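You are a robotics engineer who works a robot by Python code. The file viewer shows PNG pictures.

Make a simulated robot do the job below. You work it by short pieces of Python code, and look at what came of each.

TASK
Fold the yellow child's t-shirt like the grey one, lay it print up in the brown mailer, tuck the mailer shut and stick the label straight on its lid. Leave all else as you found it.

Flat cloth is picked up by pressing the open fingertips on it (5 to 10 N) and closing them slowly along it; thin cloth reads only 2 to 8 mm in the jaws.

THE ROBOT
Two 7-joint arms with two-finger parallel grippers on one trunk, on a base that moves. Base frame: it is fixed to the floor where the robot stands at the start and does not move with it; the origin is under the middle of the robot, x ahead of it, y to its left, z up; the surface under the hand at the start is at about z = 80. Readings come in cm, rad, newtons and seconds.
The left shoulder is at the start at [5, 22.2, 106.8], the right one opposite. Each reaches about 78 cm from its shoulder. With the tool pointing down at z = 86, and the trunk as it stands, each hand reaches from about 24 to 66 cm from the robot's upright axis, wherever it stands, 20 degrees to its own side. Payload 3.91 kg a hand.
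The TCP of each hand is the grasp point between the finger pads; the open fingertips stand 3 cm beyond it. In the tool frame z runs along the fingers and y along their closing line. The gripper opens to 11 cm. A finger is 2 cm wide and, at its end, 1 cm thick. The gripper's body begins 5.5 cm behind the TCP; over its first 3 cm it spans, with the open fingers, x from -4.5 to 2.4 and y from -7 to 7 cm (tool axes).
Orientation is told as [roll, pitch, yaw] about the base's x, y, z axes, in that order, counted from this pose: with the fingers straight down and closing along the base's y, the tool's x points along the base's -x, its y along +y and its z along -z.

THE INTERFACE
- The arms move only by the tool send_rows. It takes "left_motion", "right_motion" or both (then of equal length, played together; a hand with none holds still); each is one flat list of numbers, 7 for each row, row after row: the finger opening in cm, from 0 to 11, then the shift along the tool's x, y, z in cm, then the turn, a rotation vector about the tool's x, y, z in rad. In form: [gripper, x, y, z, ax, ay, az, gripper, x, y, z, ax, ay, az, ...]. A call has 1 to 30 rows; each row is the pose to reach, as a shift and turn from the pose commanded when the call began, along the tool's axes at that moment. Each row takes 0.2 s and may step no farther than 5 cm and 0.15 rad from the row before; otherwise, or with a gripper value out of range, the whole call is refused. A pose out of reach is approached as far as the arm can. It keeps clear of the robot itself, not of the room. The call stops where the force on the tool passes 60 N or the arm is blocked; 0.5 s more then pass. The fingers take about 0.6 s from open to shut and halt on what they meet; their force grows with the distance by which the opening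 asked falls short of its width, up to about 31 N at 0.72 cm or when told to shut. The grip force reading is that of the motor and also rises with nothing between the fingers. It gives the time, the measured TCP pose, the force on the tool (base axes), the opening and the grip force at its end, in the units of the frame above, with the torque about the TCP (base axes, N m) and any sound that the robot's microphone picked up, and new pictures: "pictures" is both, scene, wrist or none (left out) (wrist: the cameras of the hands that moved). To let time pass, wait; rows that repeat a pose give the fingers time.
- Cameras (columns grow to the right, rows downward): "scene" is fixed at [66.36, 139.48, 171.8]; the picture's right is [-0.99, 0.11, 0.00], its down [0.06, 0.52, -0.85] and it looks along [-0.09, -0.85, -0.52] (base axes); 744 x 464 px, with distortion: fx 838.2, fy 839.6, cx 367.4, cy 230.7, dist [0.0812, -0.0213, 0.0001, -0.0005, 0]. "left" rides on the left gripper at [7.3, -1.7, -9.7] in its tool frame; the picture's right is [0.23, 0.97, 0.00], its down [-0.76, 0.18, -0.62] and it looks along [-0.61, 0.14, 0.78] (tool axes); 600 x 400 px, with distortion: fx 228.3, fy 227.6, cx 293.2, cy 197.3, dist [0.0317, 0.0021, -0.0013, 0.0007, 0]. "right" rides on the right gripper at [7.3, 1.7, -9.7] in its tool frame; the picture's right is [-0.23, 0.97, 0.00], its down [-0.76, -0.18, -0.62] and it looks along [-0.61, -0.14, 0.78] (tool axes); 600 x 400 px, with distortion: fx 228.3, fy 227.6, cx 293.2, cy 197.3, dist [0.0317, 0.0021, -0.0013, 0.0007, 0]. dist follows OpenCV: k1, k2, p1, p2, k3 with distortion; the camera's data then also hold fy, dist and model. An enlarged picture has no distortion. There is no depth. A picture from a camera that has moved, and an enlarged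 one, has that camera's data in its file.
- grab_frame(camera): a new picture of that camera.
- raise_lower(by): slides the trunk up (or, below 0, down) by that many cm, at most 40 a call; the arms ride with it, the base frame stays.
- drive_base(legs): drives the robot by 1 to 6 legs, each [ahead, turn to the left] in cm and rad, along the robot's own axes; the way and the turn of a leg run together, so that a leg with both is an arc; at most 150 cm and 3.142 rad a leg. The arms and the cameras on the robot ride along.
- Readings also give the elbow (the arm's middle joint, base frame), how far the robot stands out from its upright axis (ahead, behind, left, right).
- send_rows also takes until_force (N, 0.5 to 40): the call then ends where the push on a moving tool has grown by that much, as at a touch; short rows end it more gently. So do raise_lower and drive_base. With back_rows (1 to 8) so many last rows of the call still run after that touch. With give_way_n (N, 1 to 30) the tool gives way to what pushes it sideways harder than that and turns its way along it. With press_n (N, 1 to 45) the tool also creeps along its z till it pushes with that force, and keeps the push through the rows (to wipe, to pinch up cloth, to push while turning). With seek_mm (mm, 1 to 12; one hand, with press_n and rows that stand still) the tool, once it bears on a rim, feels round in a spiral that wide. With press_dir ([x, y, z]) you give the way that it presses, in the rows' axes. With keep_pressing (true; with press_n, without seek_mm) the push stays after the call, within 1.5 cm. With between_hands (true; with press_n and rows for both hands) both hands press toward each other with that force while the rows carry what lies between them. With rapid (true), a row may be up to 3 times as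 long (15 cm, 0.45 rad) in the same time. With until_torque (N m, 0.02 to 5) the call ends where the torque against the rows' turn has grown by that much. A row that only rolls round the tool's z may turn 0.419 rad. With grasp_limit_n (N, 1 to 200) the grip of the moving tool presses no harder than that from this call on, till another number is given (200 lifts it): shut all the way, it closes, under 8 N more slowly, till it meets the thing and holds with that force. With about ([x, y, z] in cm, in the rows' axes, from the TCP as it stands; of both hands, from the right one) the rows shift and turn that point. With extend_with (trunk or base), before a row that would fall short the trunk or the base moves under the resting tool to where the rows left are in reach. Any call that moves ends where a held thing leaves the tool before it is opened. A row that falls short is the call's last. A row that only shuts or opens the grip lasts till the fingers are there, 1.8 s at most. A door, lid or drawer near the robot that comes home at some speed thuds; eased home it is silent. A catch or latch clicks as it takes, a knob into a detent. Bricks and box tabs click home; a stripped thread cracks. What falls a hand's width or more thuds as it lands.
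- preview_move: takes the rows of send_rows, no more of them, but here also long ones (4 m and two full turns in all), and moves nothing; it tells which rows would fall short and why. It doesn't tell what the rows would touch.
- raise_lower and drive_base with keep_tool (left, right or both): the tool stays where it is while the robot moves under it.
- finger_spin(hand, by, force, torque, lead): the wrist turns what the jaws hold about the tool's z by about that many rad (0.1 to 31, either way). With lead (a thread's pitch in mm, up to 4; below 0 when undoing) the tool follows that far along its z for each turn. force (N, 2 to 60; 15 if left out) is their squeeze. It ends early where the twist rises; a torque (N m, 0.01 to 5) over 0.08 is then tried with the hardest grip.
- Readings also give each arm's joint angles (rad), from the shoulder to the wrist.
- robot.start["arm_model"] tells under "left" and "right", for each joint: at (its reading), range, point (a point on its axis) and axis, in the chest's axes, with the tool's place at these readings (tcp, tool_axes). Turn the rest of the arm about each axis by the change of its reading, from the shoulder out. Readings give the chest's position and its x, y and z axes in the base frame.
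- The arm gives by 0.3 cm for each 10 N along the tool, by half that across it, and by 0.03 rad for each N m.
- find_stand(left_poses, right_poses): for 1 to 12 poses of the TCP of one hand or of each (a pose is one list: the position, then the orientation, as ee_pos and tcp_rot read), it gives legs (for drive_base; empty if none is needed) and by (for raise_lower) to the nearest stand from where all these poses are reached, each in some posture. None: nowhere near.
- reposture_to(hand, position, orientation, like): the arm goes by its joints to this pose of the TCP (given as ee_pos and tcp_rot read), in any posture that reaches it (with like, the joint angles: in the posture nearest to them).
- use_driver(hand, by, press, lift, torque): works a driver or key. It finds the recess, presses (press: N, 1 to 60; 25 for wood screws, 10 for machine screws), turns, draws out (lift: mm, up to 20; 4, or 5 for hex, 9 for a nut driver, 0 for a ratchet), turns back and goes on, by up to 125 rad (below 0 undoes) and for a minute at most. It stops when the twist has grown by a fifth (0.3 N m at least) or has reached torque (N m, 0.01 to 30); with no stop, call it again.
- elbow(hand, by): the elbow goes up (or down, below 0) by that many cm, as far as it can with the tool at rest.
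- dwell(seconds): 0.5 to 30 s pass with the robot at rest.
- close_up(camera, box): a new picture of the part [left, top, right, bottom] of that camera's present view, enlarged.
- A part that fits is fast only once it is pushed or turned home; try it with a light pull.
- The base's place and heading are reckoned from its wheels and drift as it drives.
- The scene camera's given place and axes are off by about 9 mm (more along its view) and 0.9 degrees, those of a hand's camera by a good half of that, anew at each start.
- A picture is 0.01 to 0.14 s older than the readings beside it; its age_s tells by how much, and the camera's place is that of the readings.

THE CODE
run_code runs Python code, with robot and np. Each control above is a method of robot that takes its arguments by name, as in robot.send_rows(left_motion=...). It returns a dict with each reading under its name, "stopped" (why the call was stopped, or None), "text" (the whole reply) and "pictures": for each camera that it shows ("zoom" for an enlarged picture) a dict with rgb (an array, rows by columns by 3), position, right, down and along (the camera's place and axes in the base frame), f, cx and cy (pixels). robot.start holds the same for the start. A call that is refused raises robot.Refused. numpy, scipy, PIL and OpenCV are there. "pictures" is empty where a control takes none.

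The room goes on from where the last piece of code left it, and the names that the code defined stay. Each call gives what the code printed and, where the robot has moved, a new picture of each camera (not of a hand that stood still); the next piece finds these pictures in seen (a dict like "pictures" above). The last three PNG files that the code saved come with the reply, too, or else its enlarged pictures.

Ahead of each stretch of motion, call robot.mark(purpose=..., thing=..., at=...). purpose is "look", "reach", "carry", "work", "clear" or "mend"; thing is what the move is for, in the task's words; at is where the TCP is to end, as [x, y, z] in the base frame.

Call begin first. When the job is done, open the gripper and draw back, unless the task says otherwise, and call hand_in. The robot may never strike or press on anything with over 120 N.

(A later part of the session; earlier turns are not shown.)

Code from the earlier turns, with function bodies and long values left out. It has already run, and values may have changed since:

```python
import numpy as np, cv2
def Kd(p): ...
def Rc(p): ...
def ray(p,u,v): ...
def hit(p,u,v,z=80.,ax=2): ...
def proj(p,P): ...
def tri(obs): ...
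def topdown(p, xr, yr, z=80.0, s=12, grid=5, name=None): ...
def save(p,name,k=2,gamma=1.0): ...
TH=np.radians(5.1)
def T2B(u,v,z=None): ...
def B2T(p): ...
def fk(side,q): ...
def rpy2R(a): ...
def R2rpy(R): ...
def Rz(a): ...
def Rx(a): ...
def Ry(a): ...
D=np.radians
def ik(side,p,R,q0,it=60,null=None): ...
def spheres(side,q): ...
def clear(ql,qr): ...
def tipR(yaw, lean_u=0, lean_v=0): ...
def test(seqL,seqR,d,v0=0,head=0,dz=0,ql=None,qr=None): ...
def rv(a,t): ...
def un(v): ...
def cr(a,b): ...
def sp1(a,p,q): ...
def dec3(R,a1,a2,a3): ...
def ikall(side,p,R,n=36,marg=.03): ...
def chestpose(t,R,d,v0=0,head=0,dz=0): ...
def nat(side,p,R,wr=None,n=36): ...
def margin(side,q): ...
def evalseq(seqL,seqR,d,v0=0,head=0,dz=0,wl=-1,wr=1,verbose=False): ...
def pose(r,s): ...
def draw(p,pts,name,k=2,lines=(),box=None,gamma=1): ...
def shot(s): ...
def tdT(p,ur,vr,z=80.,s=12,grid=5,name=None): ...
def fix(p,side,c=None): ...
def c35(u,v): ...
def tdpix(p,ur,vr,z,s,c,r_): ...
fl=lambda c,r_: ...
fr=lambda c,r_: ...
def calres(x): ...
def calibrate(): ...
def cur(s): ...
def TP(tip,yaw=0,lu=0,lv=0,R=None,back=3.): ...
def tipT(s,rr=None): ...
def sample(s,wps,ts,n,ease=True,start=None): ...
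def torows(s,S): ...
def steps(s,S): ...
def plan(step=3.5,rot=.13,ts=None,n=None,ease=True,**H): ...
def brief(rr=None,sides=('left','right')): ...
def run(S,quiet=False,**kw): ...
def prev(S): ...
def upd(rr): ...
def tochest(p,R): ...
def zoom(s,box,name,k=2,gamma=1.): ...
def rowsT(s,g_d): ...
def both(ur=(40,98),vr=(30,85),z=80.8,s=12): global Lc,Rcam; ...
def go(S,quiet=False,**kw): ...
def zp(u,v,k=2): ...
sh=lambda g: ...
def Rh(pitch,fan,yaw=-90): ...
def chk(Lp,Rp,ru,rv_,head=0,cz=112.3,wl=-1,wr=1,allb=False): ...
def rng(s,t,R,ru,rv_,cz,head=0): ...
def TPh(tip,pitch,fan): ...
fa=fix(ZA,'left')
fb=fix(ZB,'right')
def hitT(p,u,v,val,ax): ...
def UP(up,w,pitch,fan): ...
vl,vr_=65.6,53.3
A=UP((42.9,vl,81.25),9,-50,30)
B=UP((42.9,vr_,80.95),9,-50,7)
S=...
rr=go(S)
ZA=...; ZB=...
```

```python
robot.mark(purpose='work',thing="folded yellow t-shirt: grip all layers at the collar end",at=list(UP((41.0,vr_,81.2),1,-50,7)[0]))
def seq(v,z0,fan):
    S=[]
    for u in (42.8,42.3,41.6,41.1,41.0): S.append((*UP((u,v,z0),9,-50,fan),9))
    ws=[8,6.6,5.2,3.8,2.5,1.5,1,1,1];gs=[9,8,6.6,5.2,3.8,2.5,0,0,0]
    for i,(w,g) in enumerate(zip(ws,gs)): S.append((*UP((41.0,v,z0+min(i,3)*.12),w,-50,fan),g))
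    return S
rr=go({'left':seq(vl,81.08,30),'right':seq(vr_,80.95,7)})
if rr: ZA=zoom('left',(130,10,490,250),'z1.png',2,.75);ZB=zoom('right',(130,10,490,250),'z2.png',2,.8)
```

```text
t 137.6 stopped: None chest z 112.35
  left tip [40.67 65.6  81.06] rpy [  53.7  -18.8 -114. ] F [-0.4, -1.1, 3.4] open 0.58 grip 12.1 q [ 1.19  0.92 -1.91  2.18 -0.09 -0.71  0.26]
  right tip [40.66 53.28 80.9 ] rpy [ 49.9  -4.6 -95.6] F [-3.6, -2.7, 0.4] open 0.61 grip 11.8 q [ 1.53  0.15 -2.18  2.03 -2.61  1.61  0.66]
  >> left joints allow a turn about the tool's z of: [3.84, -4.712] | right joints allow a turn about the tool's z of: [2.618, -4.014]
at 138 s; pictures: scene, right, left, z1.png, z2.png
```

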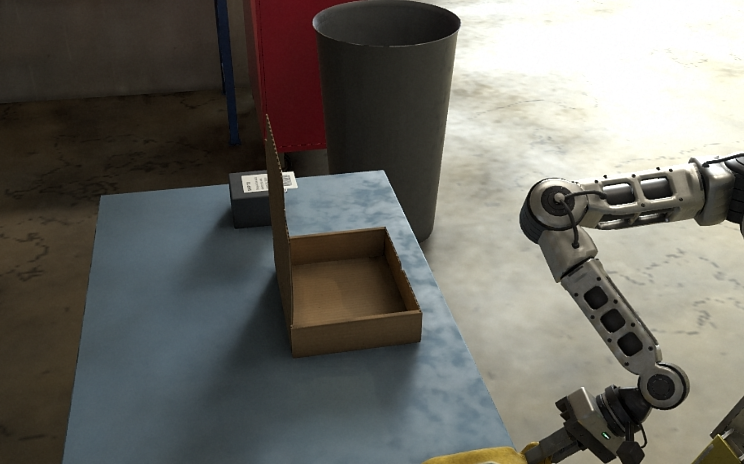

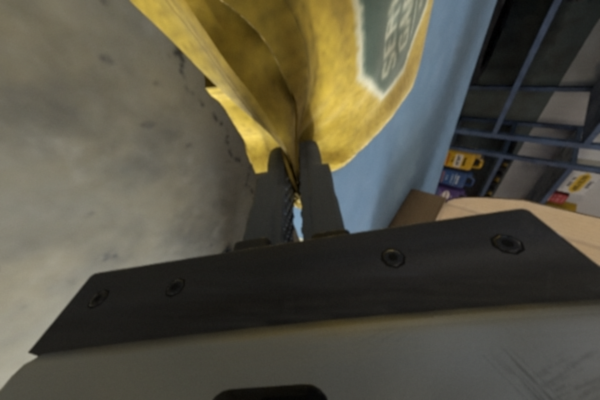

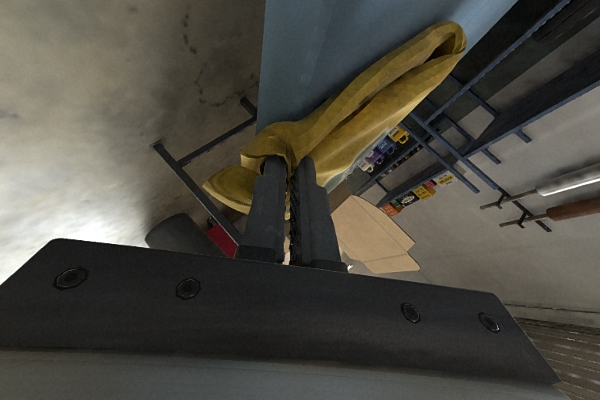

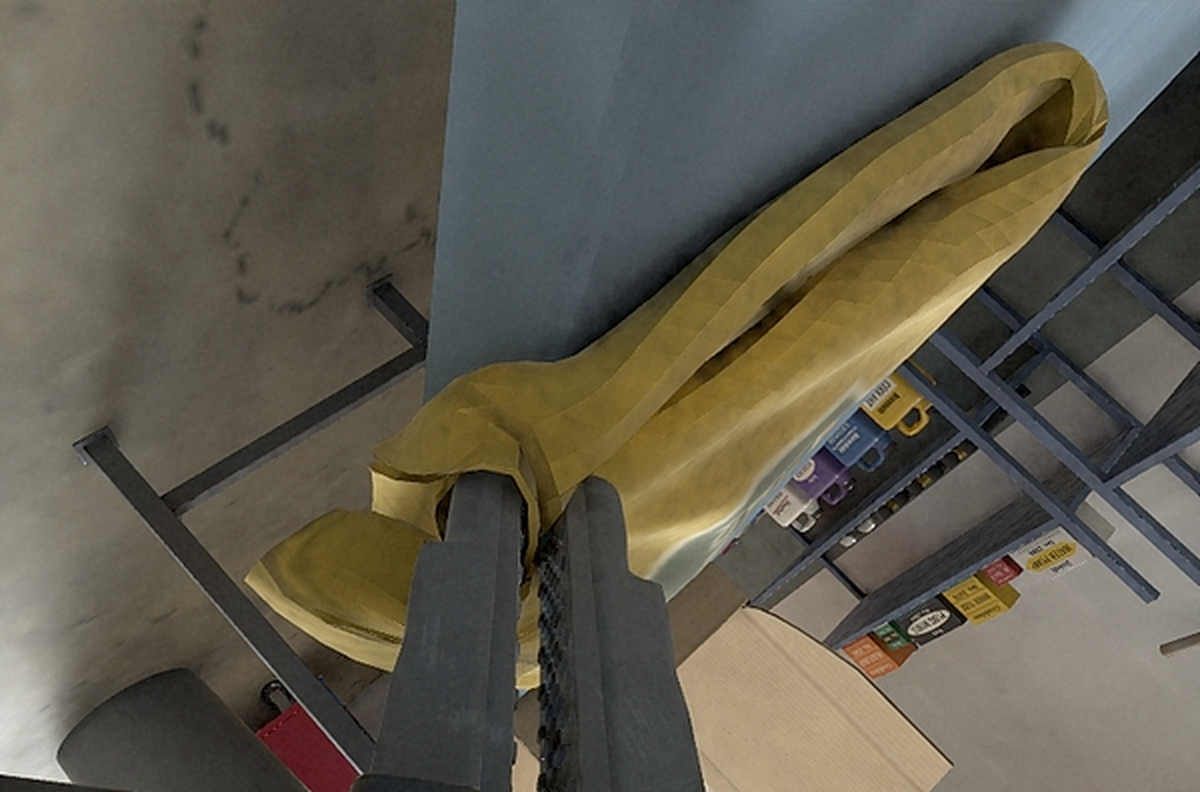

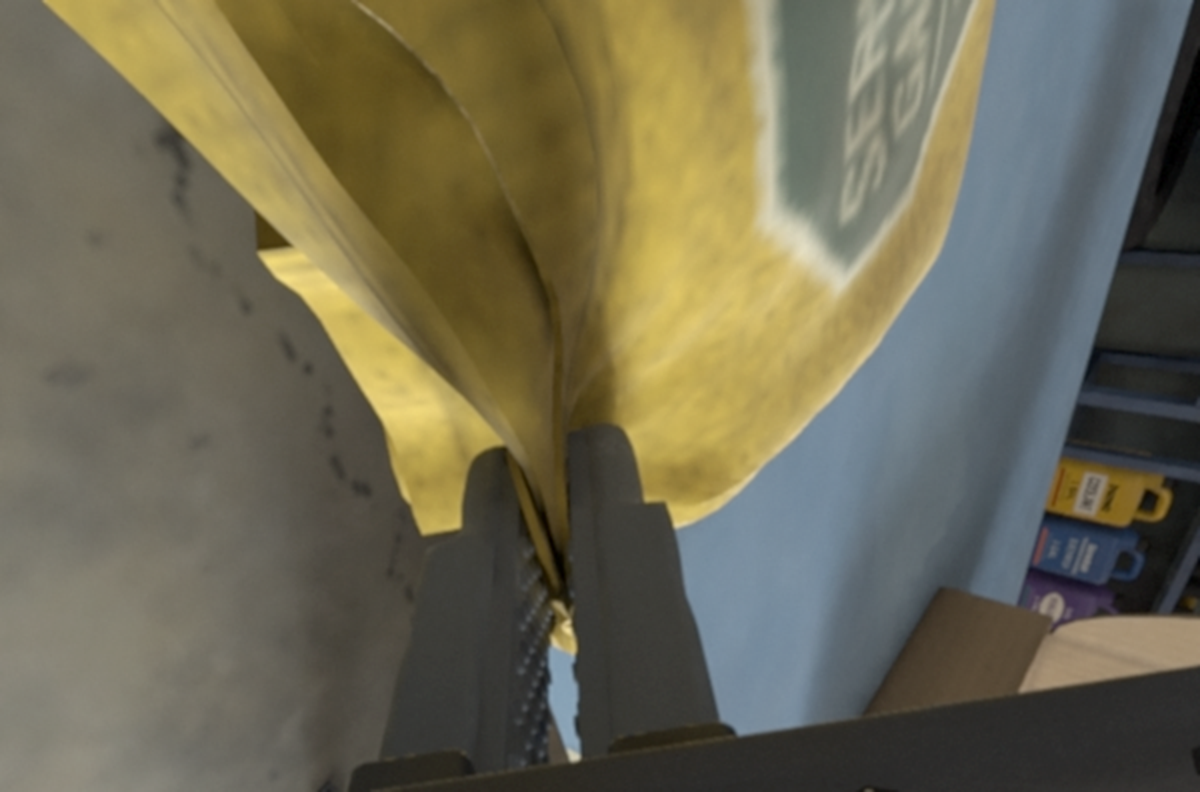

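```python
fa2=fix(ZA,'left')
# table's lower front edge as a line along v: intersect the sight planes of two left-camera views
def line_uz(obs):
    A=[];b=[]
    for p,uv in obs:
        r_=Rz(-TH)@ray(p,*uv);o=B2T(p['position']);n=un([r_[2],-r_[0]]);A.append(n);b.append(n@o[[0,2]])
    x=np.linalg.lstsq(np.array(A),np.array(b),rcond=None)[0];return x.round(2),(np.array(A)@x-b).round(2)
print(line_uz([(fa,zp(180,30)),(fa,zp(160,300)),(fa2,zp(454,30)),(fa2,zp(430,350)),(fb,zp(218,640)),(fb,zp(270,780))]))
print(line_uz([(fa,zp(310,20)),(fa,zp(275,160)),(fa2,zp(632,30)),(fa2,zp(590,290)),(fb,zp(293,620)),(fb,zp(338,780))]))
for n,uv,v in [('hem L end',(375,470),68),('hem mid',(247,578),59)]: print(n,hitT(fa2,*zp(*uv),v,1).round(1))
def LO(lo,w,pitch,fan):
    R=Rh(pitch,fan);c=R[:,1];return TP(np.array(lo,float)+c*w/2,R=R)
def regrip(v,fan,uf):
    return [(UP((41.0,v,81.5),3,-50,fan),3),(LO((35.2,v,75.6),9.5,-53,fan),9.5),(LO((37.5,v,74.9),11,-57,fan),11),(LO((uf,v,75.2),11,-58,fan),11)]
S=plan(left=regrip(vl,30,40.4),right=regrip(vr_,9,40.7),ts=[.18,.5,.72,1],step=1.3);print(len(S['left']));prev(S)
```

```text
(array([40.1 , 78.88]), array([-0.03, -0.01,  0.01,  0.03, -0.03,  0.03]))
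(array([41.42, 80.15]), array([-0.04, -0.16, -0.17,  0.24,  0.07,  0.06]))
hem L end [38.4 68.  79.7]
hem mid [37.1 59.  76.1]
13
13 rows: every row is in reach
at 138 s; pictures: scene
```

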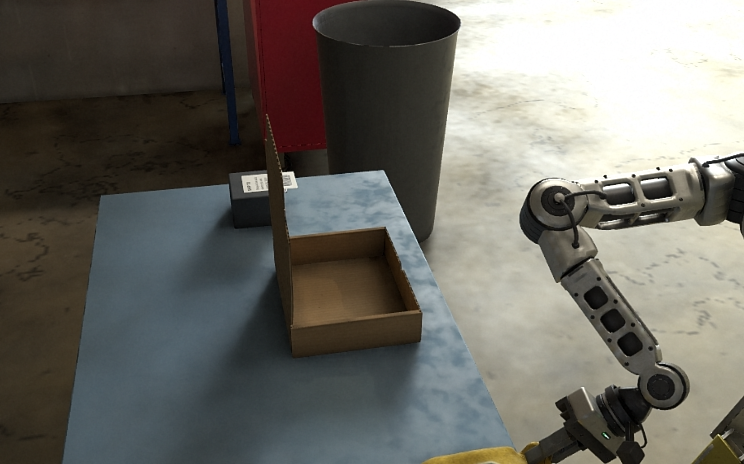

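```python
def regrip(v,fan,uf):
    return [(UP((41.0,v,81.5),3,-50,fan),3),(LO((34.8,v,75.0),10,-52,fan),10),(LO((37.3,v,74.2),11,-57,fan),11),(LO((uf,v,74.8),11,-58,fan),11)]
robot.mark(purpose='mend',thing="folded yellow t-shirt: regrip with the hem included",at=list(LO((40.7,vr_,74.8),11,-58,9)[0]))
S=plan(left=regrip(vl,30,40.4),right=regrip(vr_,9,40.7),ts=[.18,.5,.72,1],step=1.3);rr=go(S)
if rr: ZA=zoom('left',(130,10,490,250),'z1.png',2,.75);ZB=zoom('right',(130,10,490,250),'z2.png',2,.8)
```

```text
t 141.2 stopped: None chest z 112.32
  left tip [43.4  65.64 79.43] rpy [  61.4  -15.6 -116.2] F [-0.5, -2.6, 3.4] open 10.98 grip 0.0 q [ 1.08  0.87 -1.87  2.05 -0.37 -0.68  0.38]
  right tip [43.63 53.3  79.33] rpy [ 58.1  -5.1 -97.6] F [-1.6, -0.3, -0.6] open 11.01 grip 0.1 q [ 1.48  0.08 -2.27  1.89 -2.73  1.64  0.71]
  >> left joints allow a turn about the tool's z of: [4.014, -4.887] | right joints allow a turn about the tool's z of: [2.443, -4.014]
at 141 s; pictures: scene, right, left, z1.png, z2.png
```

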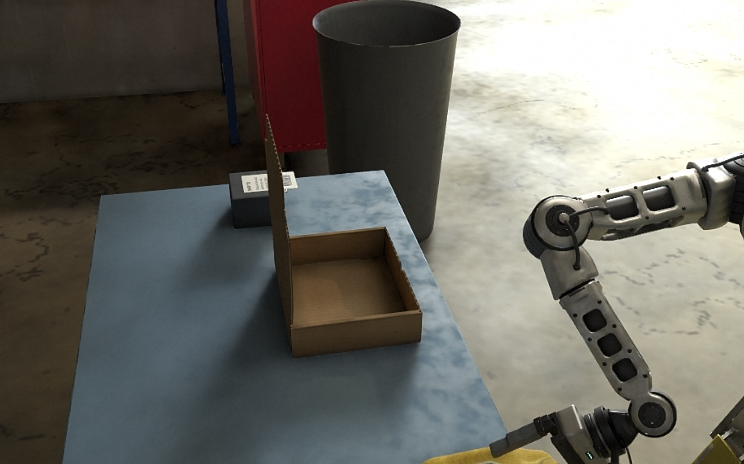

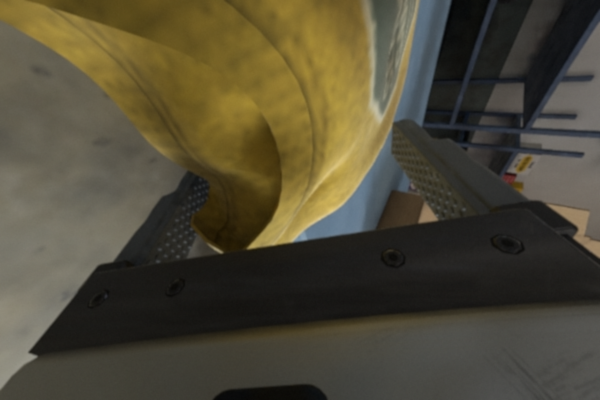

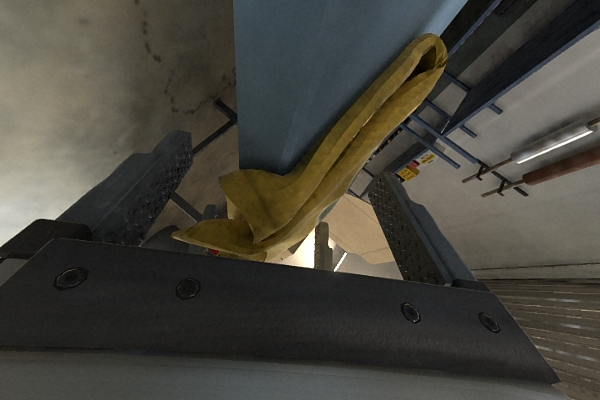

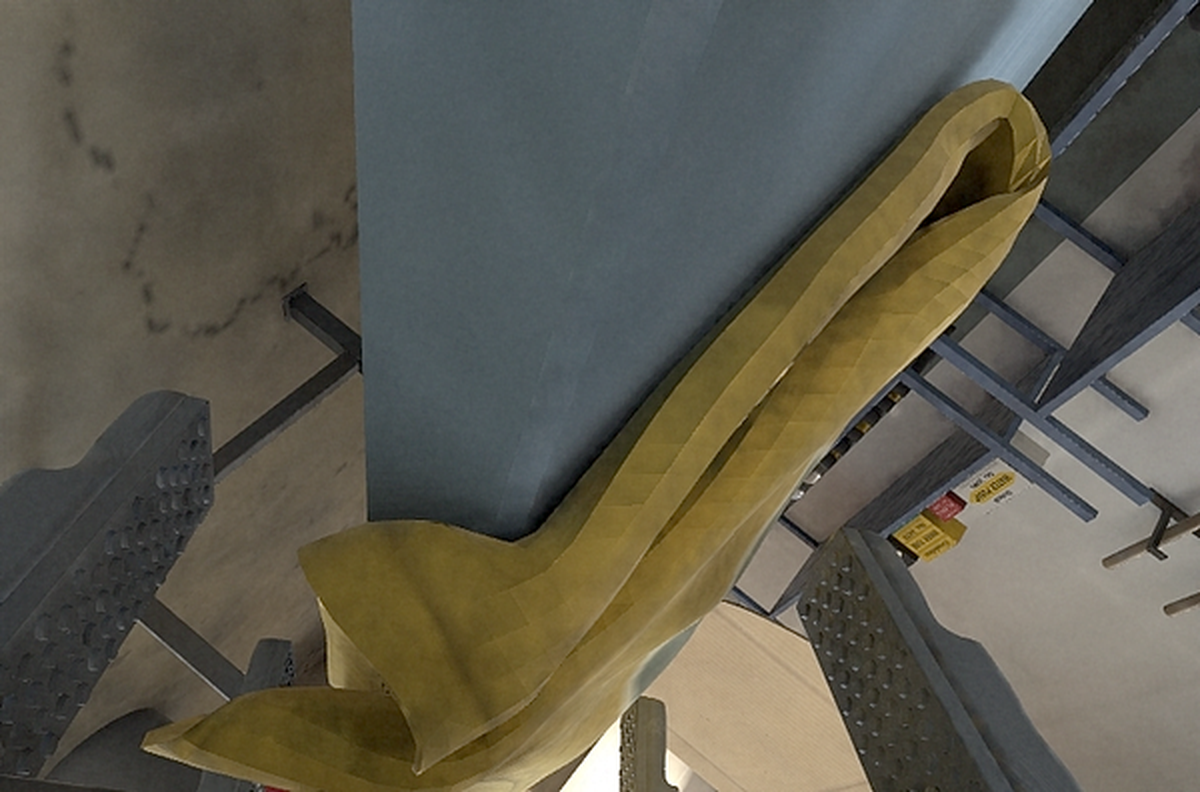

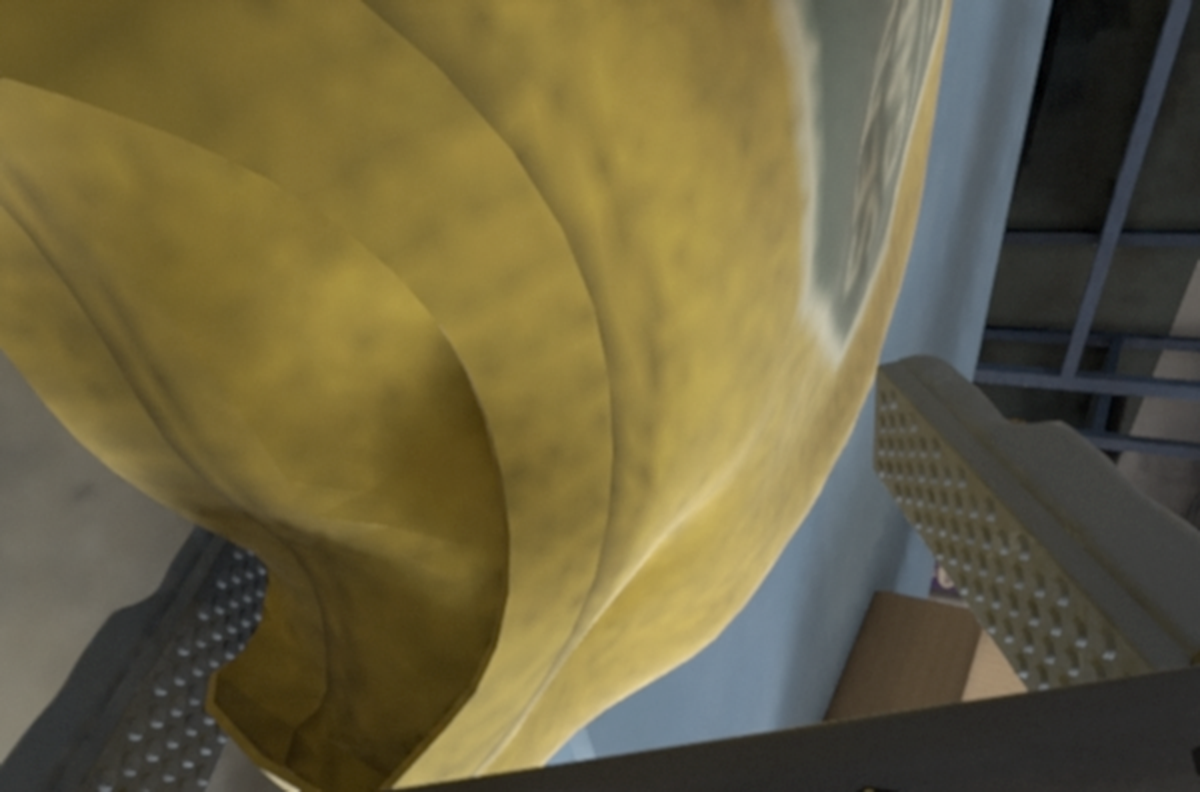

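```python
fa3=fix(ZA,'left');fb3=fix(ZB,'right');print(B2T(fa3['position']),B2T(fb3['position']))
print(line_uz([(fa,zp(180,30)),(fa,zp(160,300)),(fa2,zp(454,30)),(fa2,zp(430,350)),(fb,zp(218,640)),(fa3,zp(352,30)),(fa3,zp(368,500))]))
print(line_uz([(fa,zp(310,20)),(fa2,zp(632,30)),(fb,zp(293,620)),(fa3,zp(712,30)),(fa3,zp(570,430))]))
for n,uv,v in [('hem L low',(300,550),68),('hem L low',(300,550),66),('hem L top',(420,772),68),('hem further',(330,685),60),('collar',(143,745),65),('collar',(143,745),60),('fold',(1050,150),68.5)]: print(n,hitT(fa3,*zp(*uv),v,1).round(1))
for n,uv,v in [('collar tip R',(210,700),54.8),('back neck',(60,420),60)]: print(n,hitT(fb3,*zp(*uv),v,1).round(1))
```

```text
[37.01827256 78.21117833 81.89536645] [34.63587843 62.09301814 86.76215718]
(array([40.05, 78.92]), array([-0.01,  0.  ,  0.02,  0.04, -0.  , -0.02, -0.03]))
(array([41.21, 80.31]), array([-0.03, -0.19,  0.12,  0.01,  0.1 ]))
hem L low [39.7 68.  77.9]
hem L low [40.2 66.  77.1]
hem L top [38.5 68.  81.2]
hem further [39.8 60.  77.7]
collar [36.4 65.  77.4]
collar [36.1 60.  75.7]
fold [57.2 68.5 82.7]
collar tip R [36.7 54.8 78.2]
back neck [36.5 60.  81.3]
at 141 s; pictures: none, as the robot has not moved
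```

```python
def swing(v,fan,u0):
    pts=[((u0-.6,75.2),11),((u0,75.9),11),((41.0,76.4),11),((40.2,76.9),11),((39.5,78.0),10.5),((39.2,79.3),9.5),((39.3,80.3),8),((39.4,80.7),6.3),((39.4,80.8),4.6),((39.4,80.8),3),((39.4,80.8),1.7),((39.4,80.8),.9),((39.4,80.8),.9),((39.4,80.8),.9)]
    gs=[11]+[w for _,w in pts[:-4]]+[0,0,0]
    return [(*LO((p[0],v,p[1]),w,-58,fan),g) for (p,w),g in zip(pts,gs)]
robot.mark(purpose='work',thing="folded yellow t-shirt: grip all layers at the collar end",at=list(LO((39.4,vr_,80.8),.9,-58,9)[0]))
rr=go({'left':swing(vl,30,41.9),'right':swing(vr_,9,41.7)})
if rr: ZA=zoom('left',(130,10,490,250),'z1.png',2,.75);ZB=zoom('right',(130,10,490,250),'z2.png',2,.8)
```

```text
t 144.3 stopped: None chest z 112.26
  left tip [39.63 65.58 81.23] rpy [  61.7  -15.  -115.8] F [1.8, -2.0, 4.2] open 0.38 grip 30.5 q [ 1.08  0.92 -1.9   2.21 -0.38 -0.82  0.34]
  right tip [39.64 53.31 81.19] rpy [ 58.7  -4.5 -97.8] F [-0.6, 0.0, 4.0] open 0.7 grip 31.2 q [ 1.48  0.07 -2.25  2.03 -2.71  1.79  0.77]
  >> left joints allow a turn about the tool's z of: [3.84, -4.887] | right joints allow a turn about the tool's z of: [2.269, -4.189]
at 146 s; pictures: scene, right, left, z1.png, z2.png
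```

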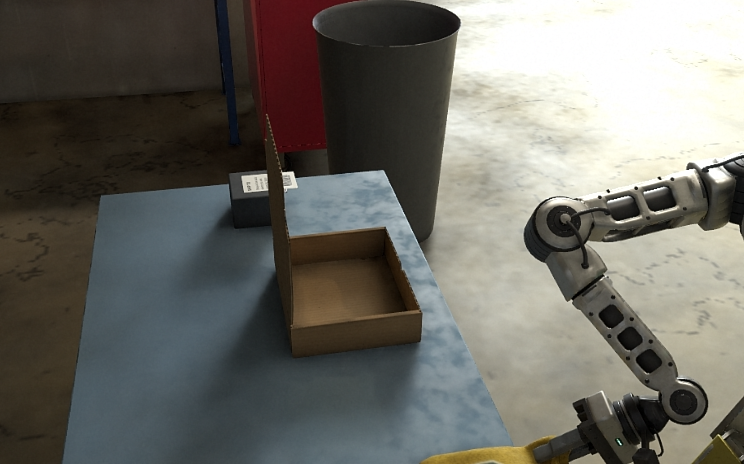

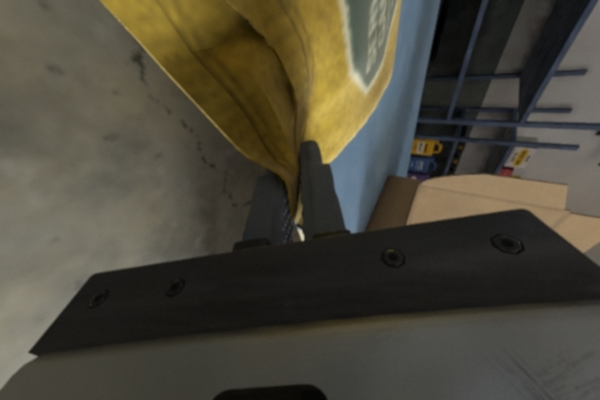

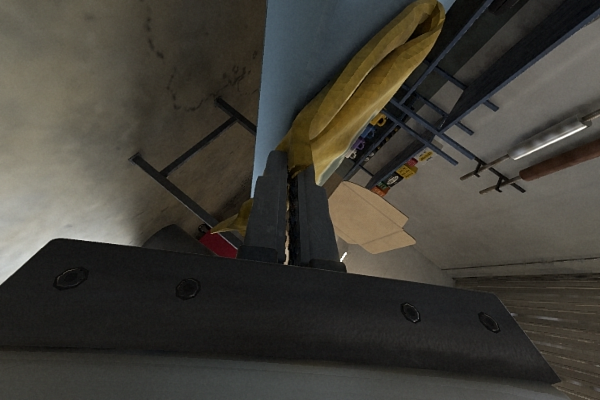

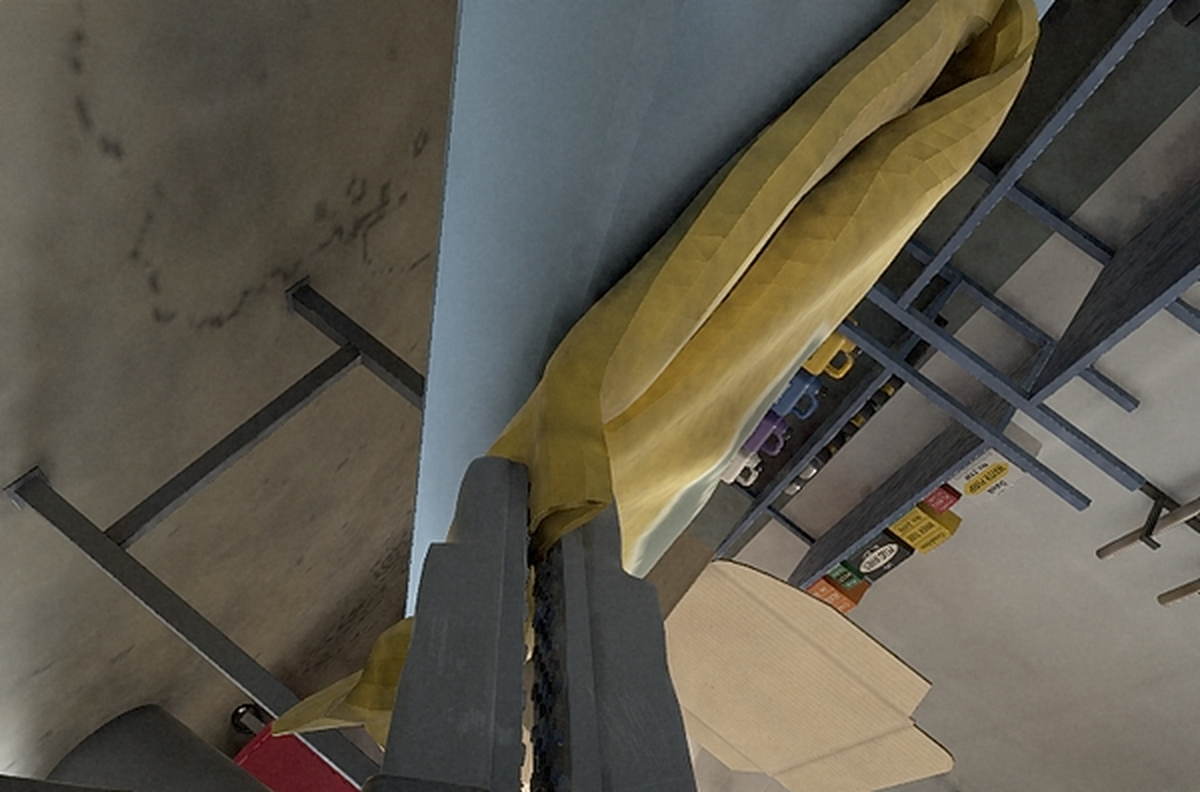

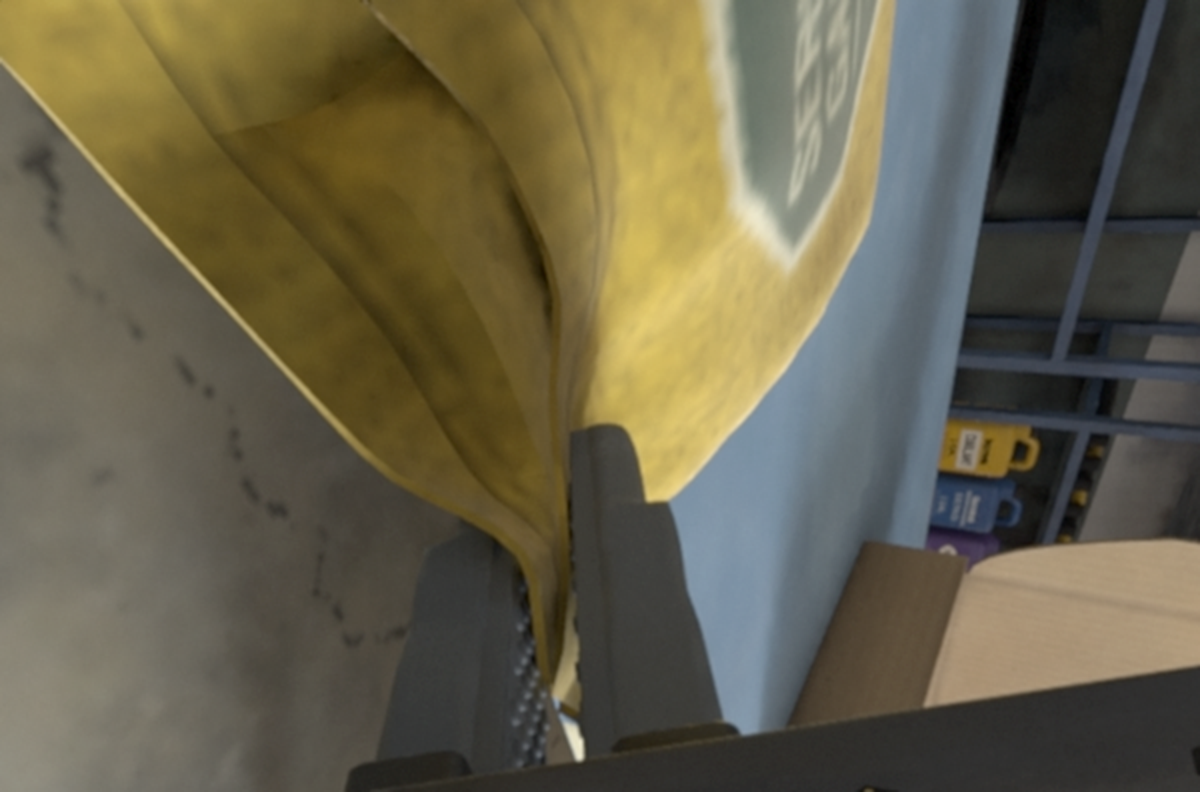

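```python
robot.mark(purpose='carry',thing="folded yellow t-shirt",at=list(TPh((55,53.3,101),-10,9)[0]))
S=plan(left=[(TPh((40,65.6,84),-55,30),0),(TPh((42,65.6,89.5),-44,30),0)],right=[(TPh((40,53.3,84),-55,9),0),(TPh((42,53.3,89.5),-44,9),0)],step=1.6);rr=go(S)
if rr: ZA=zoom('left',(130,10,490,250),'z1.png',2,.75);ZB=zoom('right',(130,10,490,250),'z2.png',2,.8);_=zoom('scene',(400,330,620,464),'z3.png',1.6,.8)
```

```text
t 148.8 stopped: None chest z 112.44
  left tip [42.03 65.56 89.49] rpy [  48.2  -21.1 -112. ] F [0.4, -1.7, 2.3] open 0.38 grip 31.2 q [ 1.57  0.94 -1.95  2.28  0.46 -0.71  0.09]
  right tip [41.98 53.32 89.45] rpy [ 44.2  -6.3 -96.2] F [-0.9, -0.5, 0.5] open 0.67 grip 31.7 q [ 1.77  0.22 -2.01  2.09 -2.26  1.56  0.48]
  >> left joints allow a turn about the tool's z of: [3.84, -4.363] | right joints allow a turn about the tool's z of: [3.142, -3.84]
at 150 s; pictures: scene, right, left, z1.png, z2.png, z3.png
```

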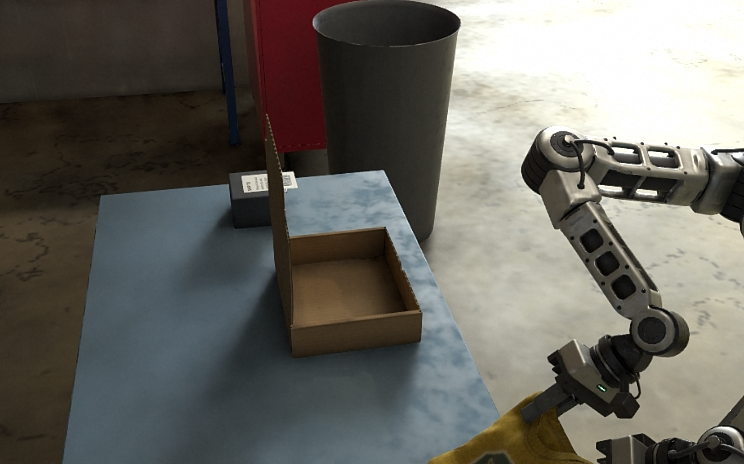

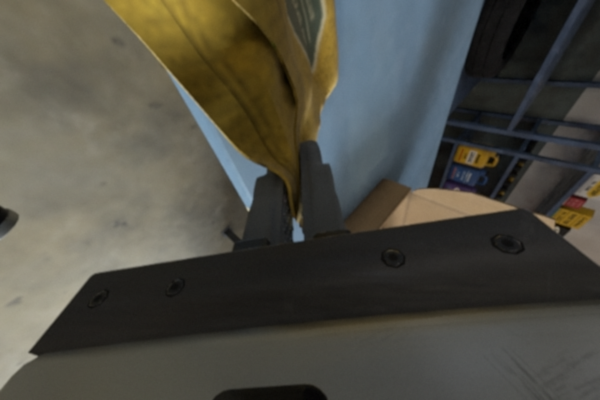

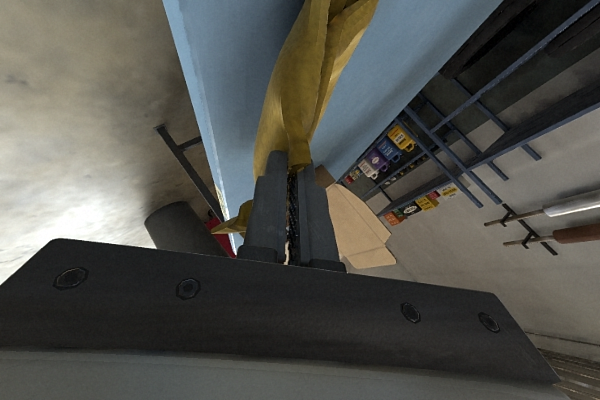

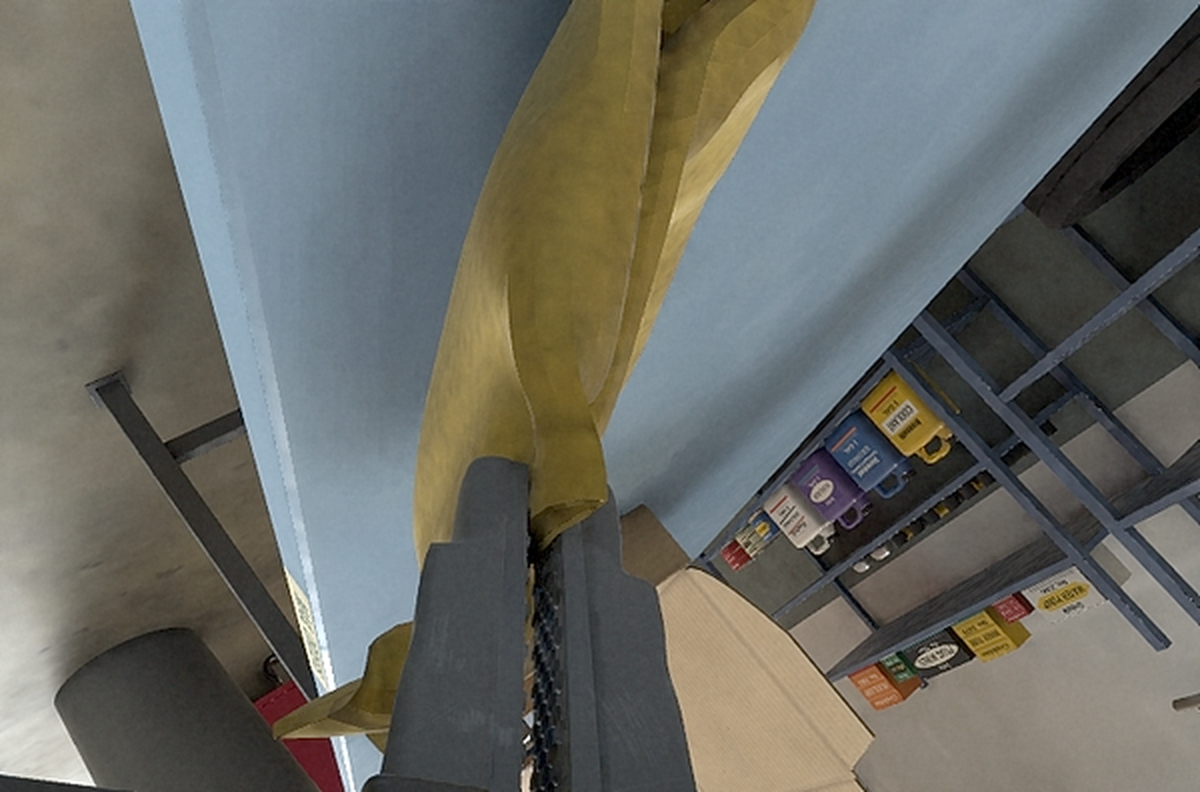

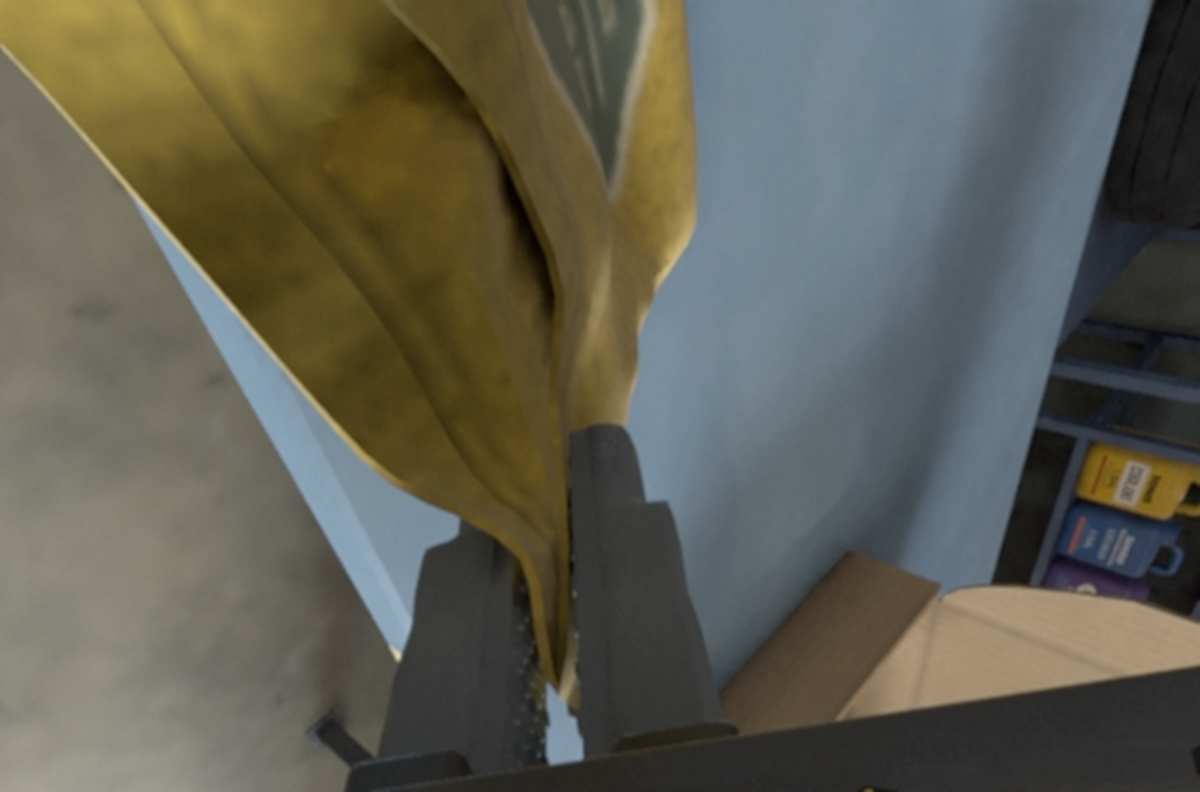

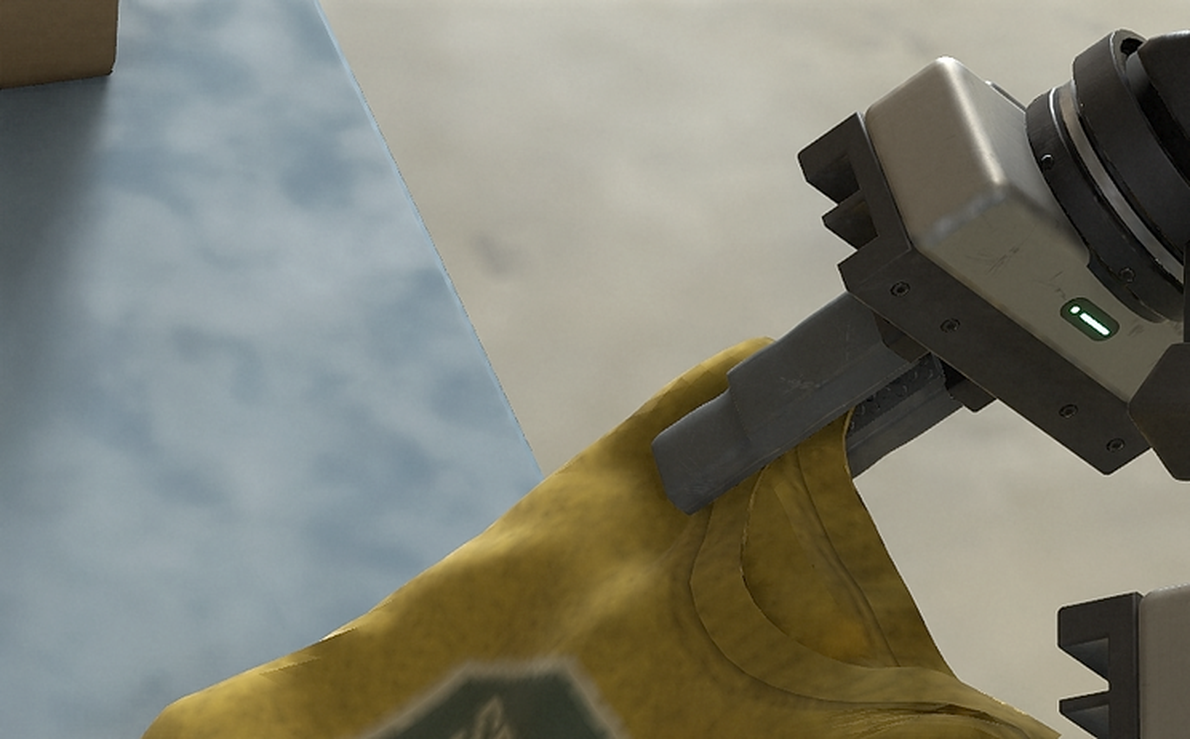

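```python
S=plan(left=[(TPh((45,63.6,94),-34,30),0),(TPh((49.5,60.6,97.2),-24,30),0)],right=[(TPh((45,51.3,94),-34,9),0),(TPh((49.5,48.3,97.2),-24,9),0)],step=1.6);rr=go(S)
if rr: ZA=zoom('left',(130,10,490,250),'z1.png',2,.75);ZB=zoom('right',(130,10,490,250),'z2.png',2,.8);_=zoom('scene',(370,310,620,464),'z3.png',1.6,.7)
```

```text
t 152.1 stopped: None chest z 112.32
  left tip [49.5  60.59 97.17] rpy [  27.3  -27.4 -103.5] F [0.7, -0.8, 2.3] open 0.35 grip 31.1 q [ 1.88  0.62 -1.9   1.77  1.68 -0.73 -0.55]
  right tip [49.47 48.35 97.22] rpy [ 24.4  -8.4 -93.7] F [-1.5, -0.4, 1.3] open 0.67 grip 31.1 q [ 1.89  0.42 -1.82  1.71 -1.74  1.46 -0.24]
  >> left joints allow a turn about the tool's z of: [2.443, -4.189] | right joints allow a turn about the tool's z of: [3.316, -2.618]
at 154 s; pictures: scene, right, left, z1.png, z2.png, z3.png
```

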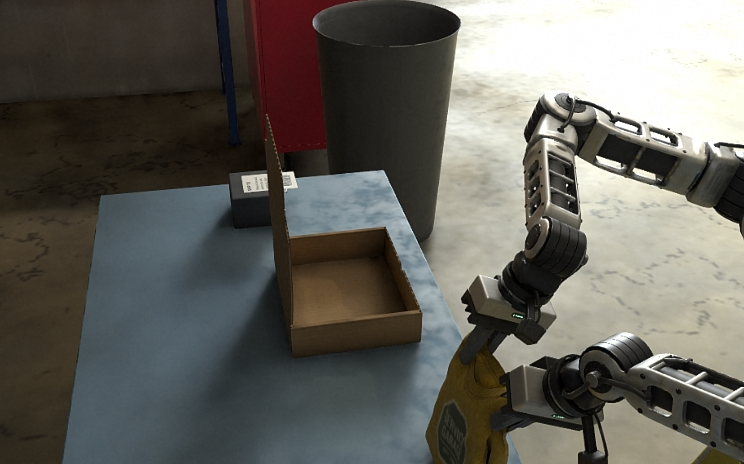

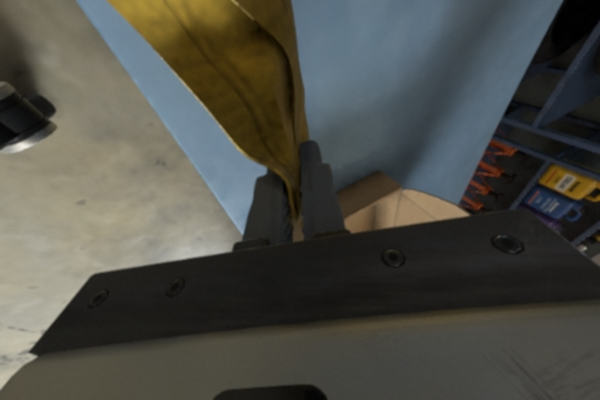

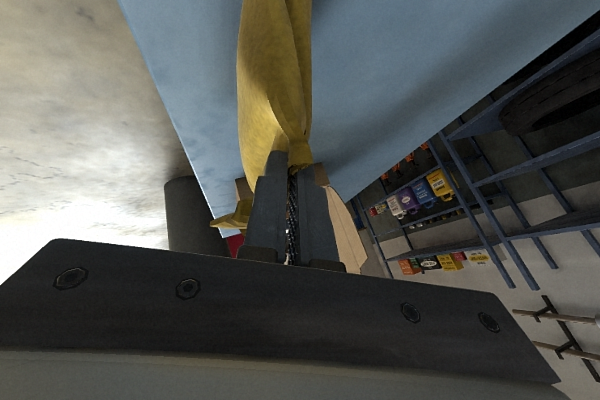

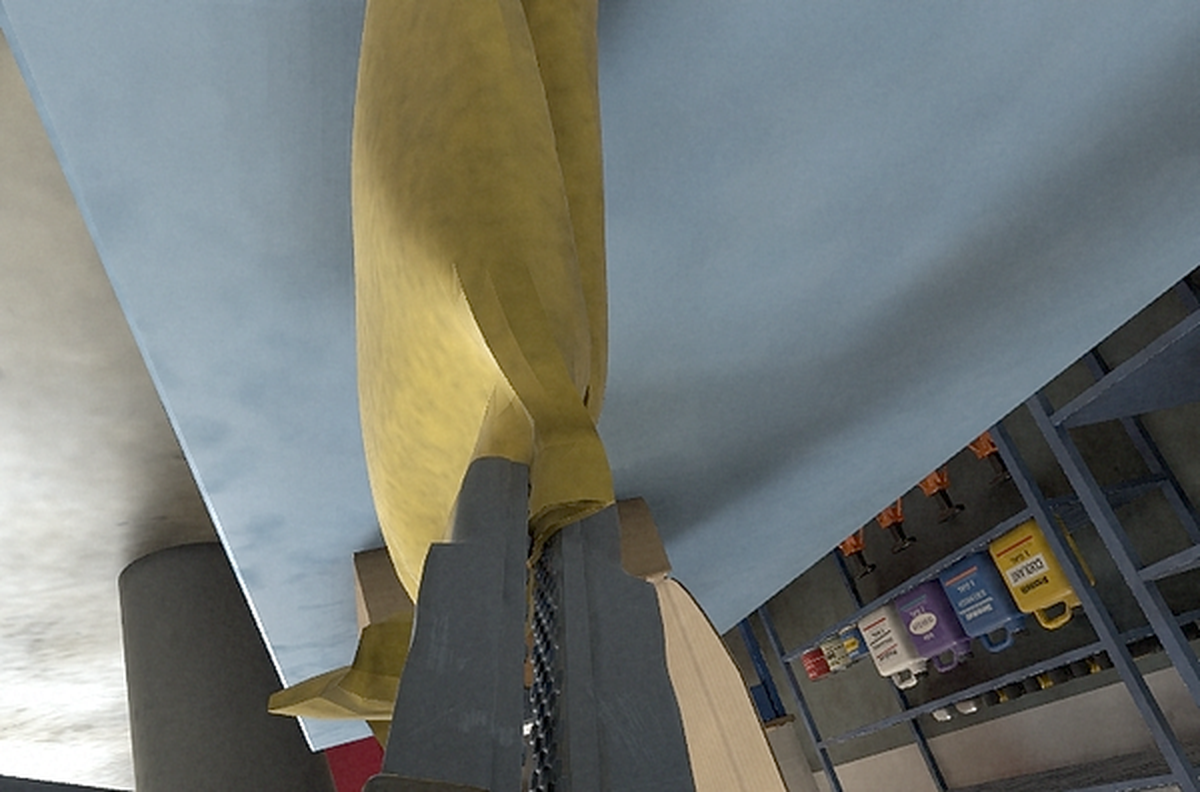

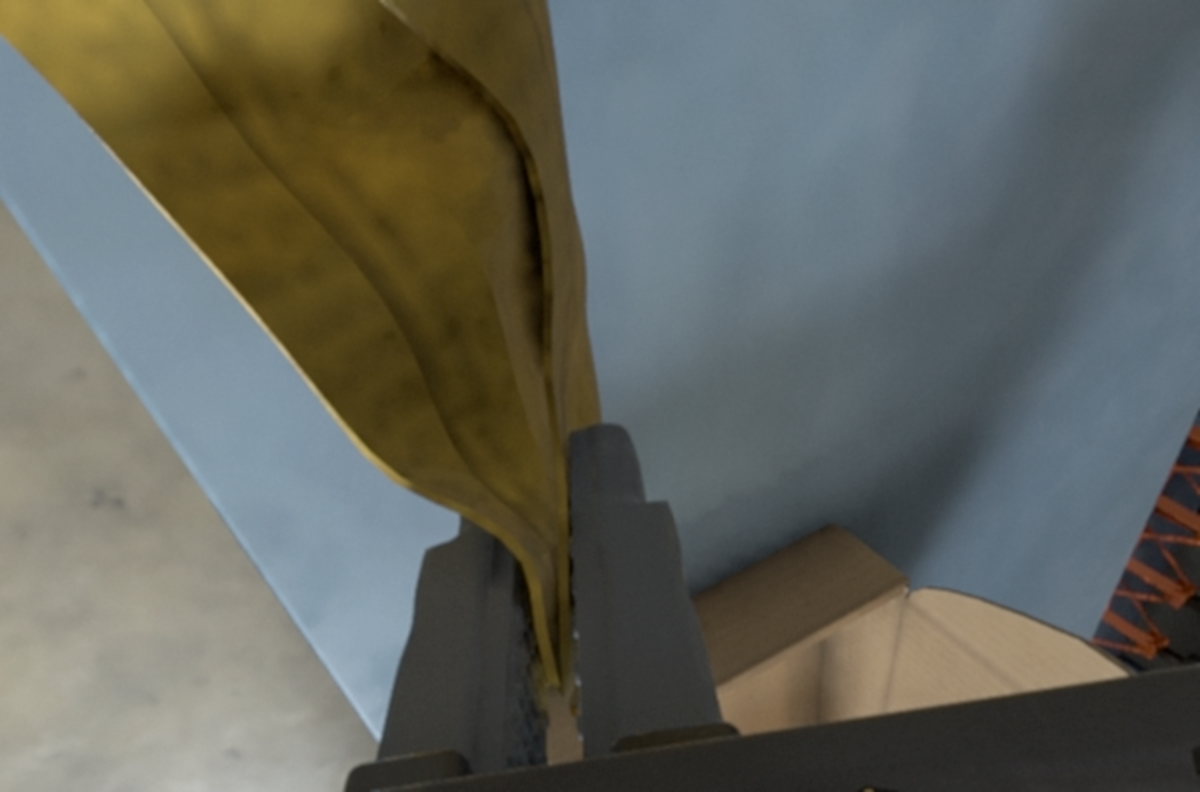

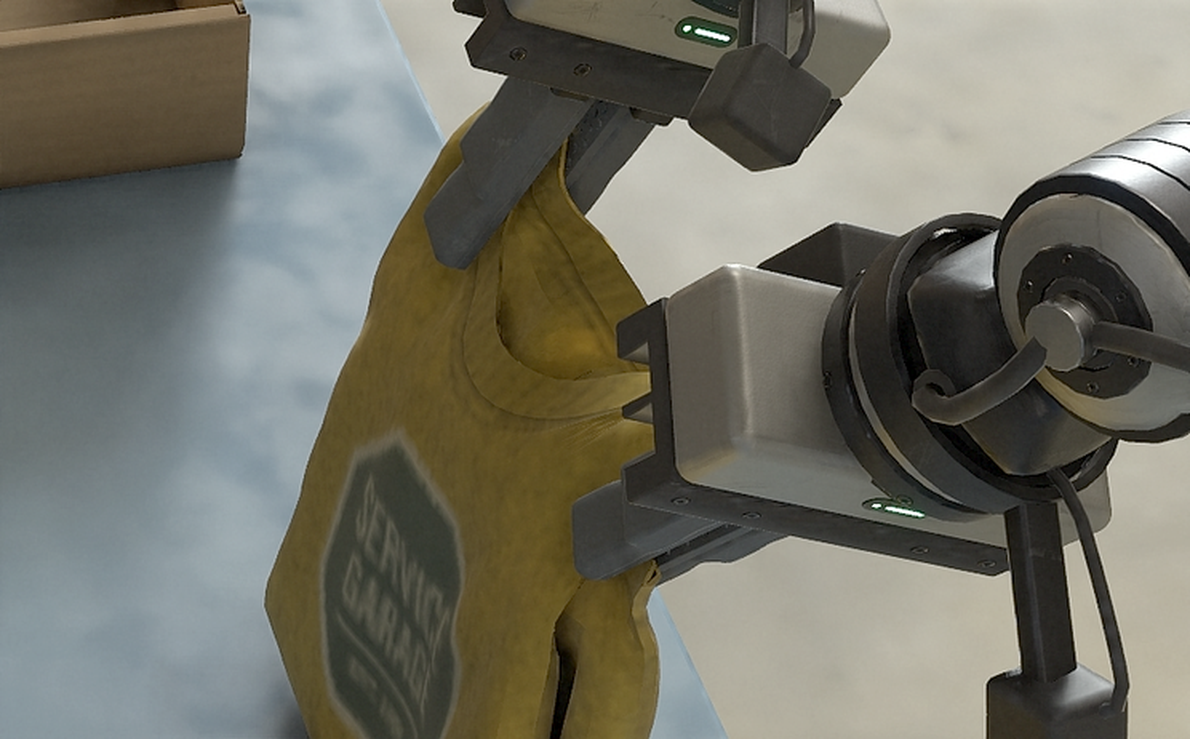

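```python
def PK(c,rot,pitch,fl=30,fr=9,sp=12.3):
    "both tips from their midpoint c (table frame), packet turned by rot about z"
    M=Rz(D(rot));c=np.array(c,float);h=M@np.array([0,sp/2,0])
    return TP(c+h,R=M@Rh(pitch,fl)),TP(c-h,R=M@Rh(pitch,fr))
W=[PK((49,55,101.5),6,-17),PK((45,58.5,106),45,-12),PK((40.5,62.5,107.5),90,-10,31,11)]
robot.mark(purpose='carry',thing="folded yellow t-shirt",at=list(W[-1][1][0]))
S=plan(left=[(w[0],0) for w in W],right=[(w[1],0) for w in W],ts=[.2,.58,1],step=2.2,rot=.09);print(len(S['left']));rr=go(S)
```

```text
30
t 161.0 stopped: None chest z 112.28
  left tip [ 34.34  62.5  107.49] rpy [ 11.8 -30.6  -5.7] F [1.6, -1.5, 0.9] open 0.32 grip 30.8 q [ 2.57  0.25 -1.92  2.11  1.87 -1.31  1.63]
  right tip [ 46.7   62.47 107.53] rpy [ 10.1 -10.9  -1.8] F [1.0, -0.4, 0.5] open 0.67 grip 30.5 q [ 1.92  0.15 -1.5   1.31 -1.39  1.54 -1.93]
  >> left joints allow a turn about the tool's z of: [4.712, -1.047] | right joints allow a turn about the tool's z of: [5.061, -1.047]
at 161 s; pictures: scene, right, left
```

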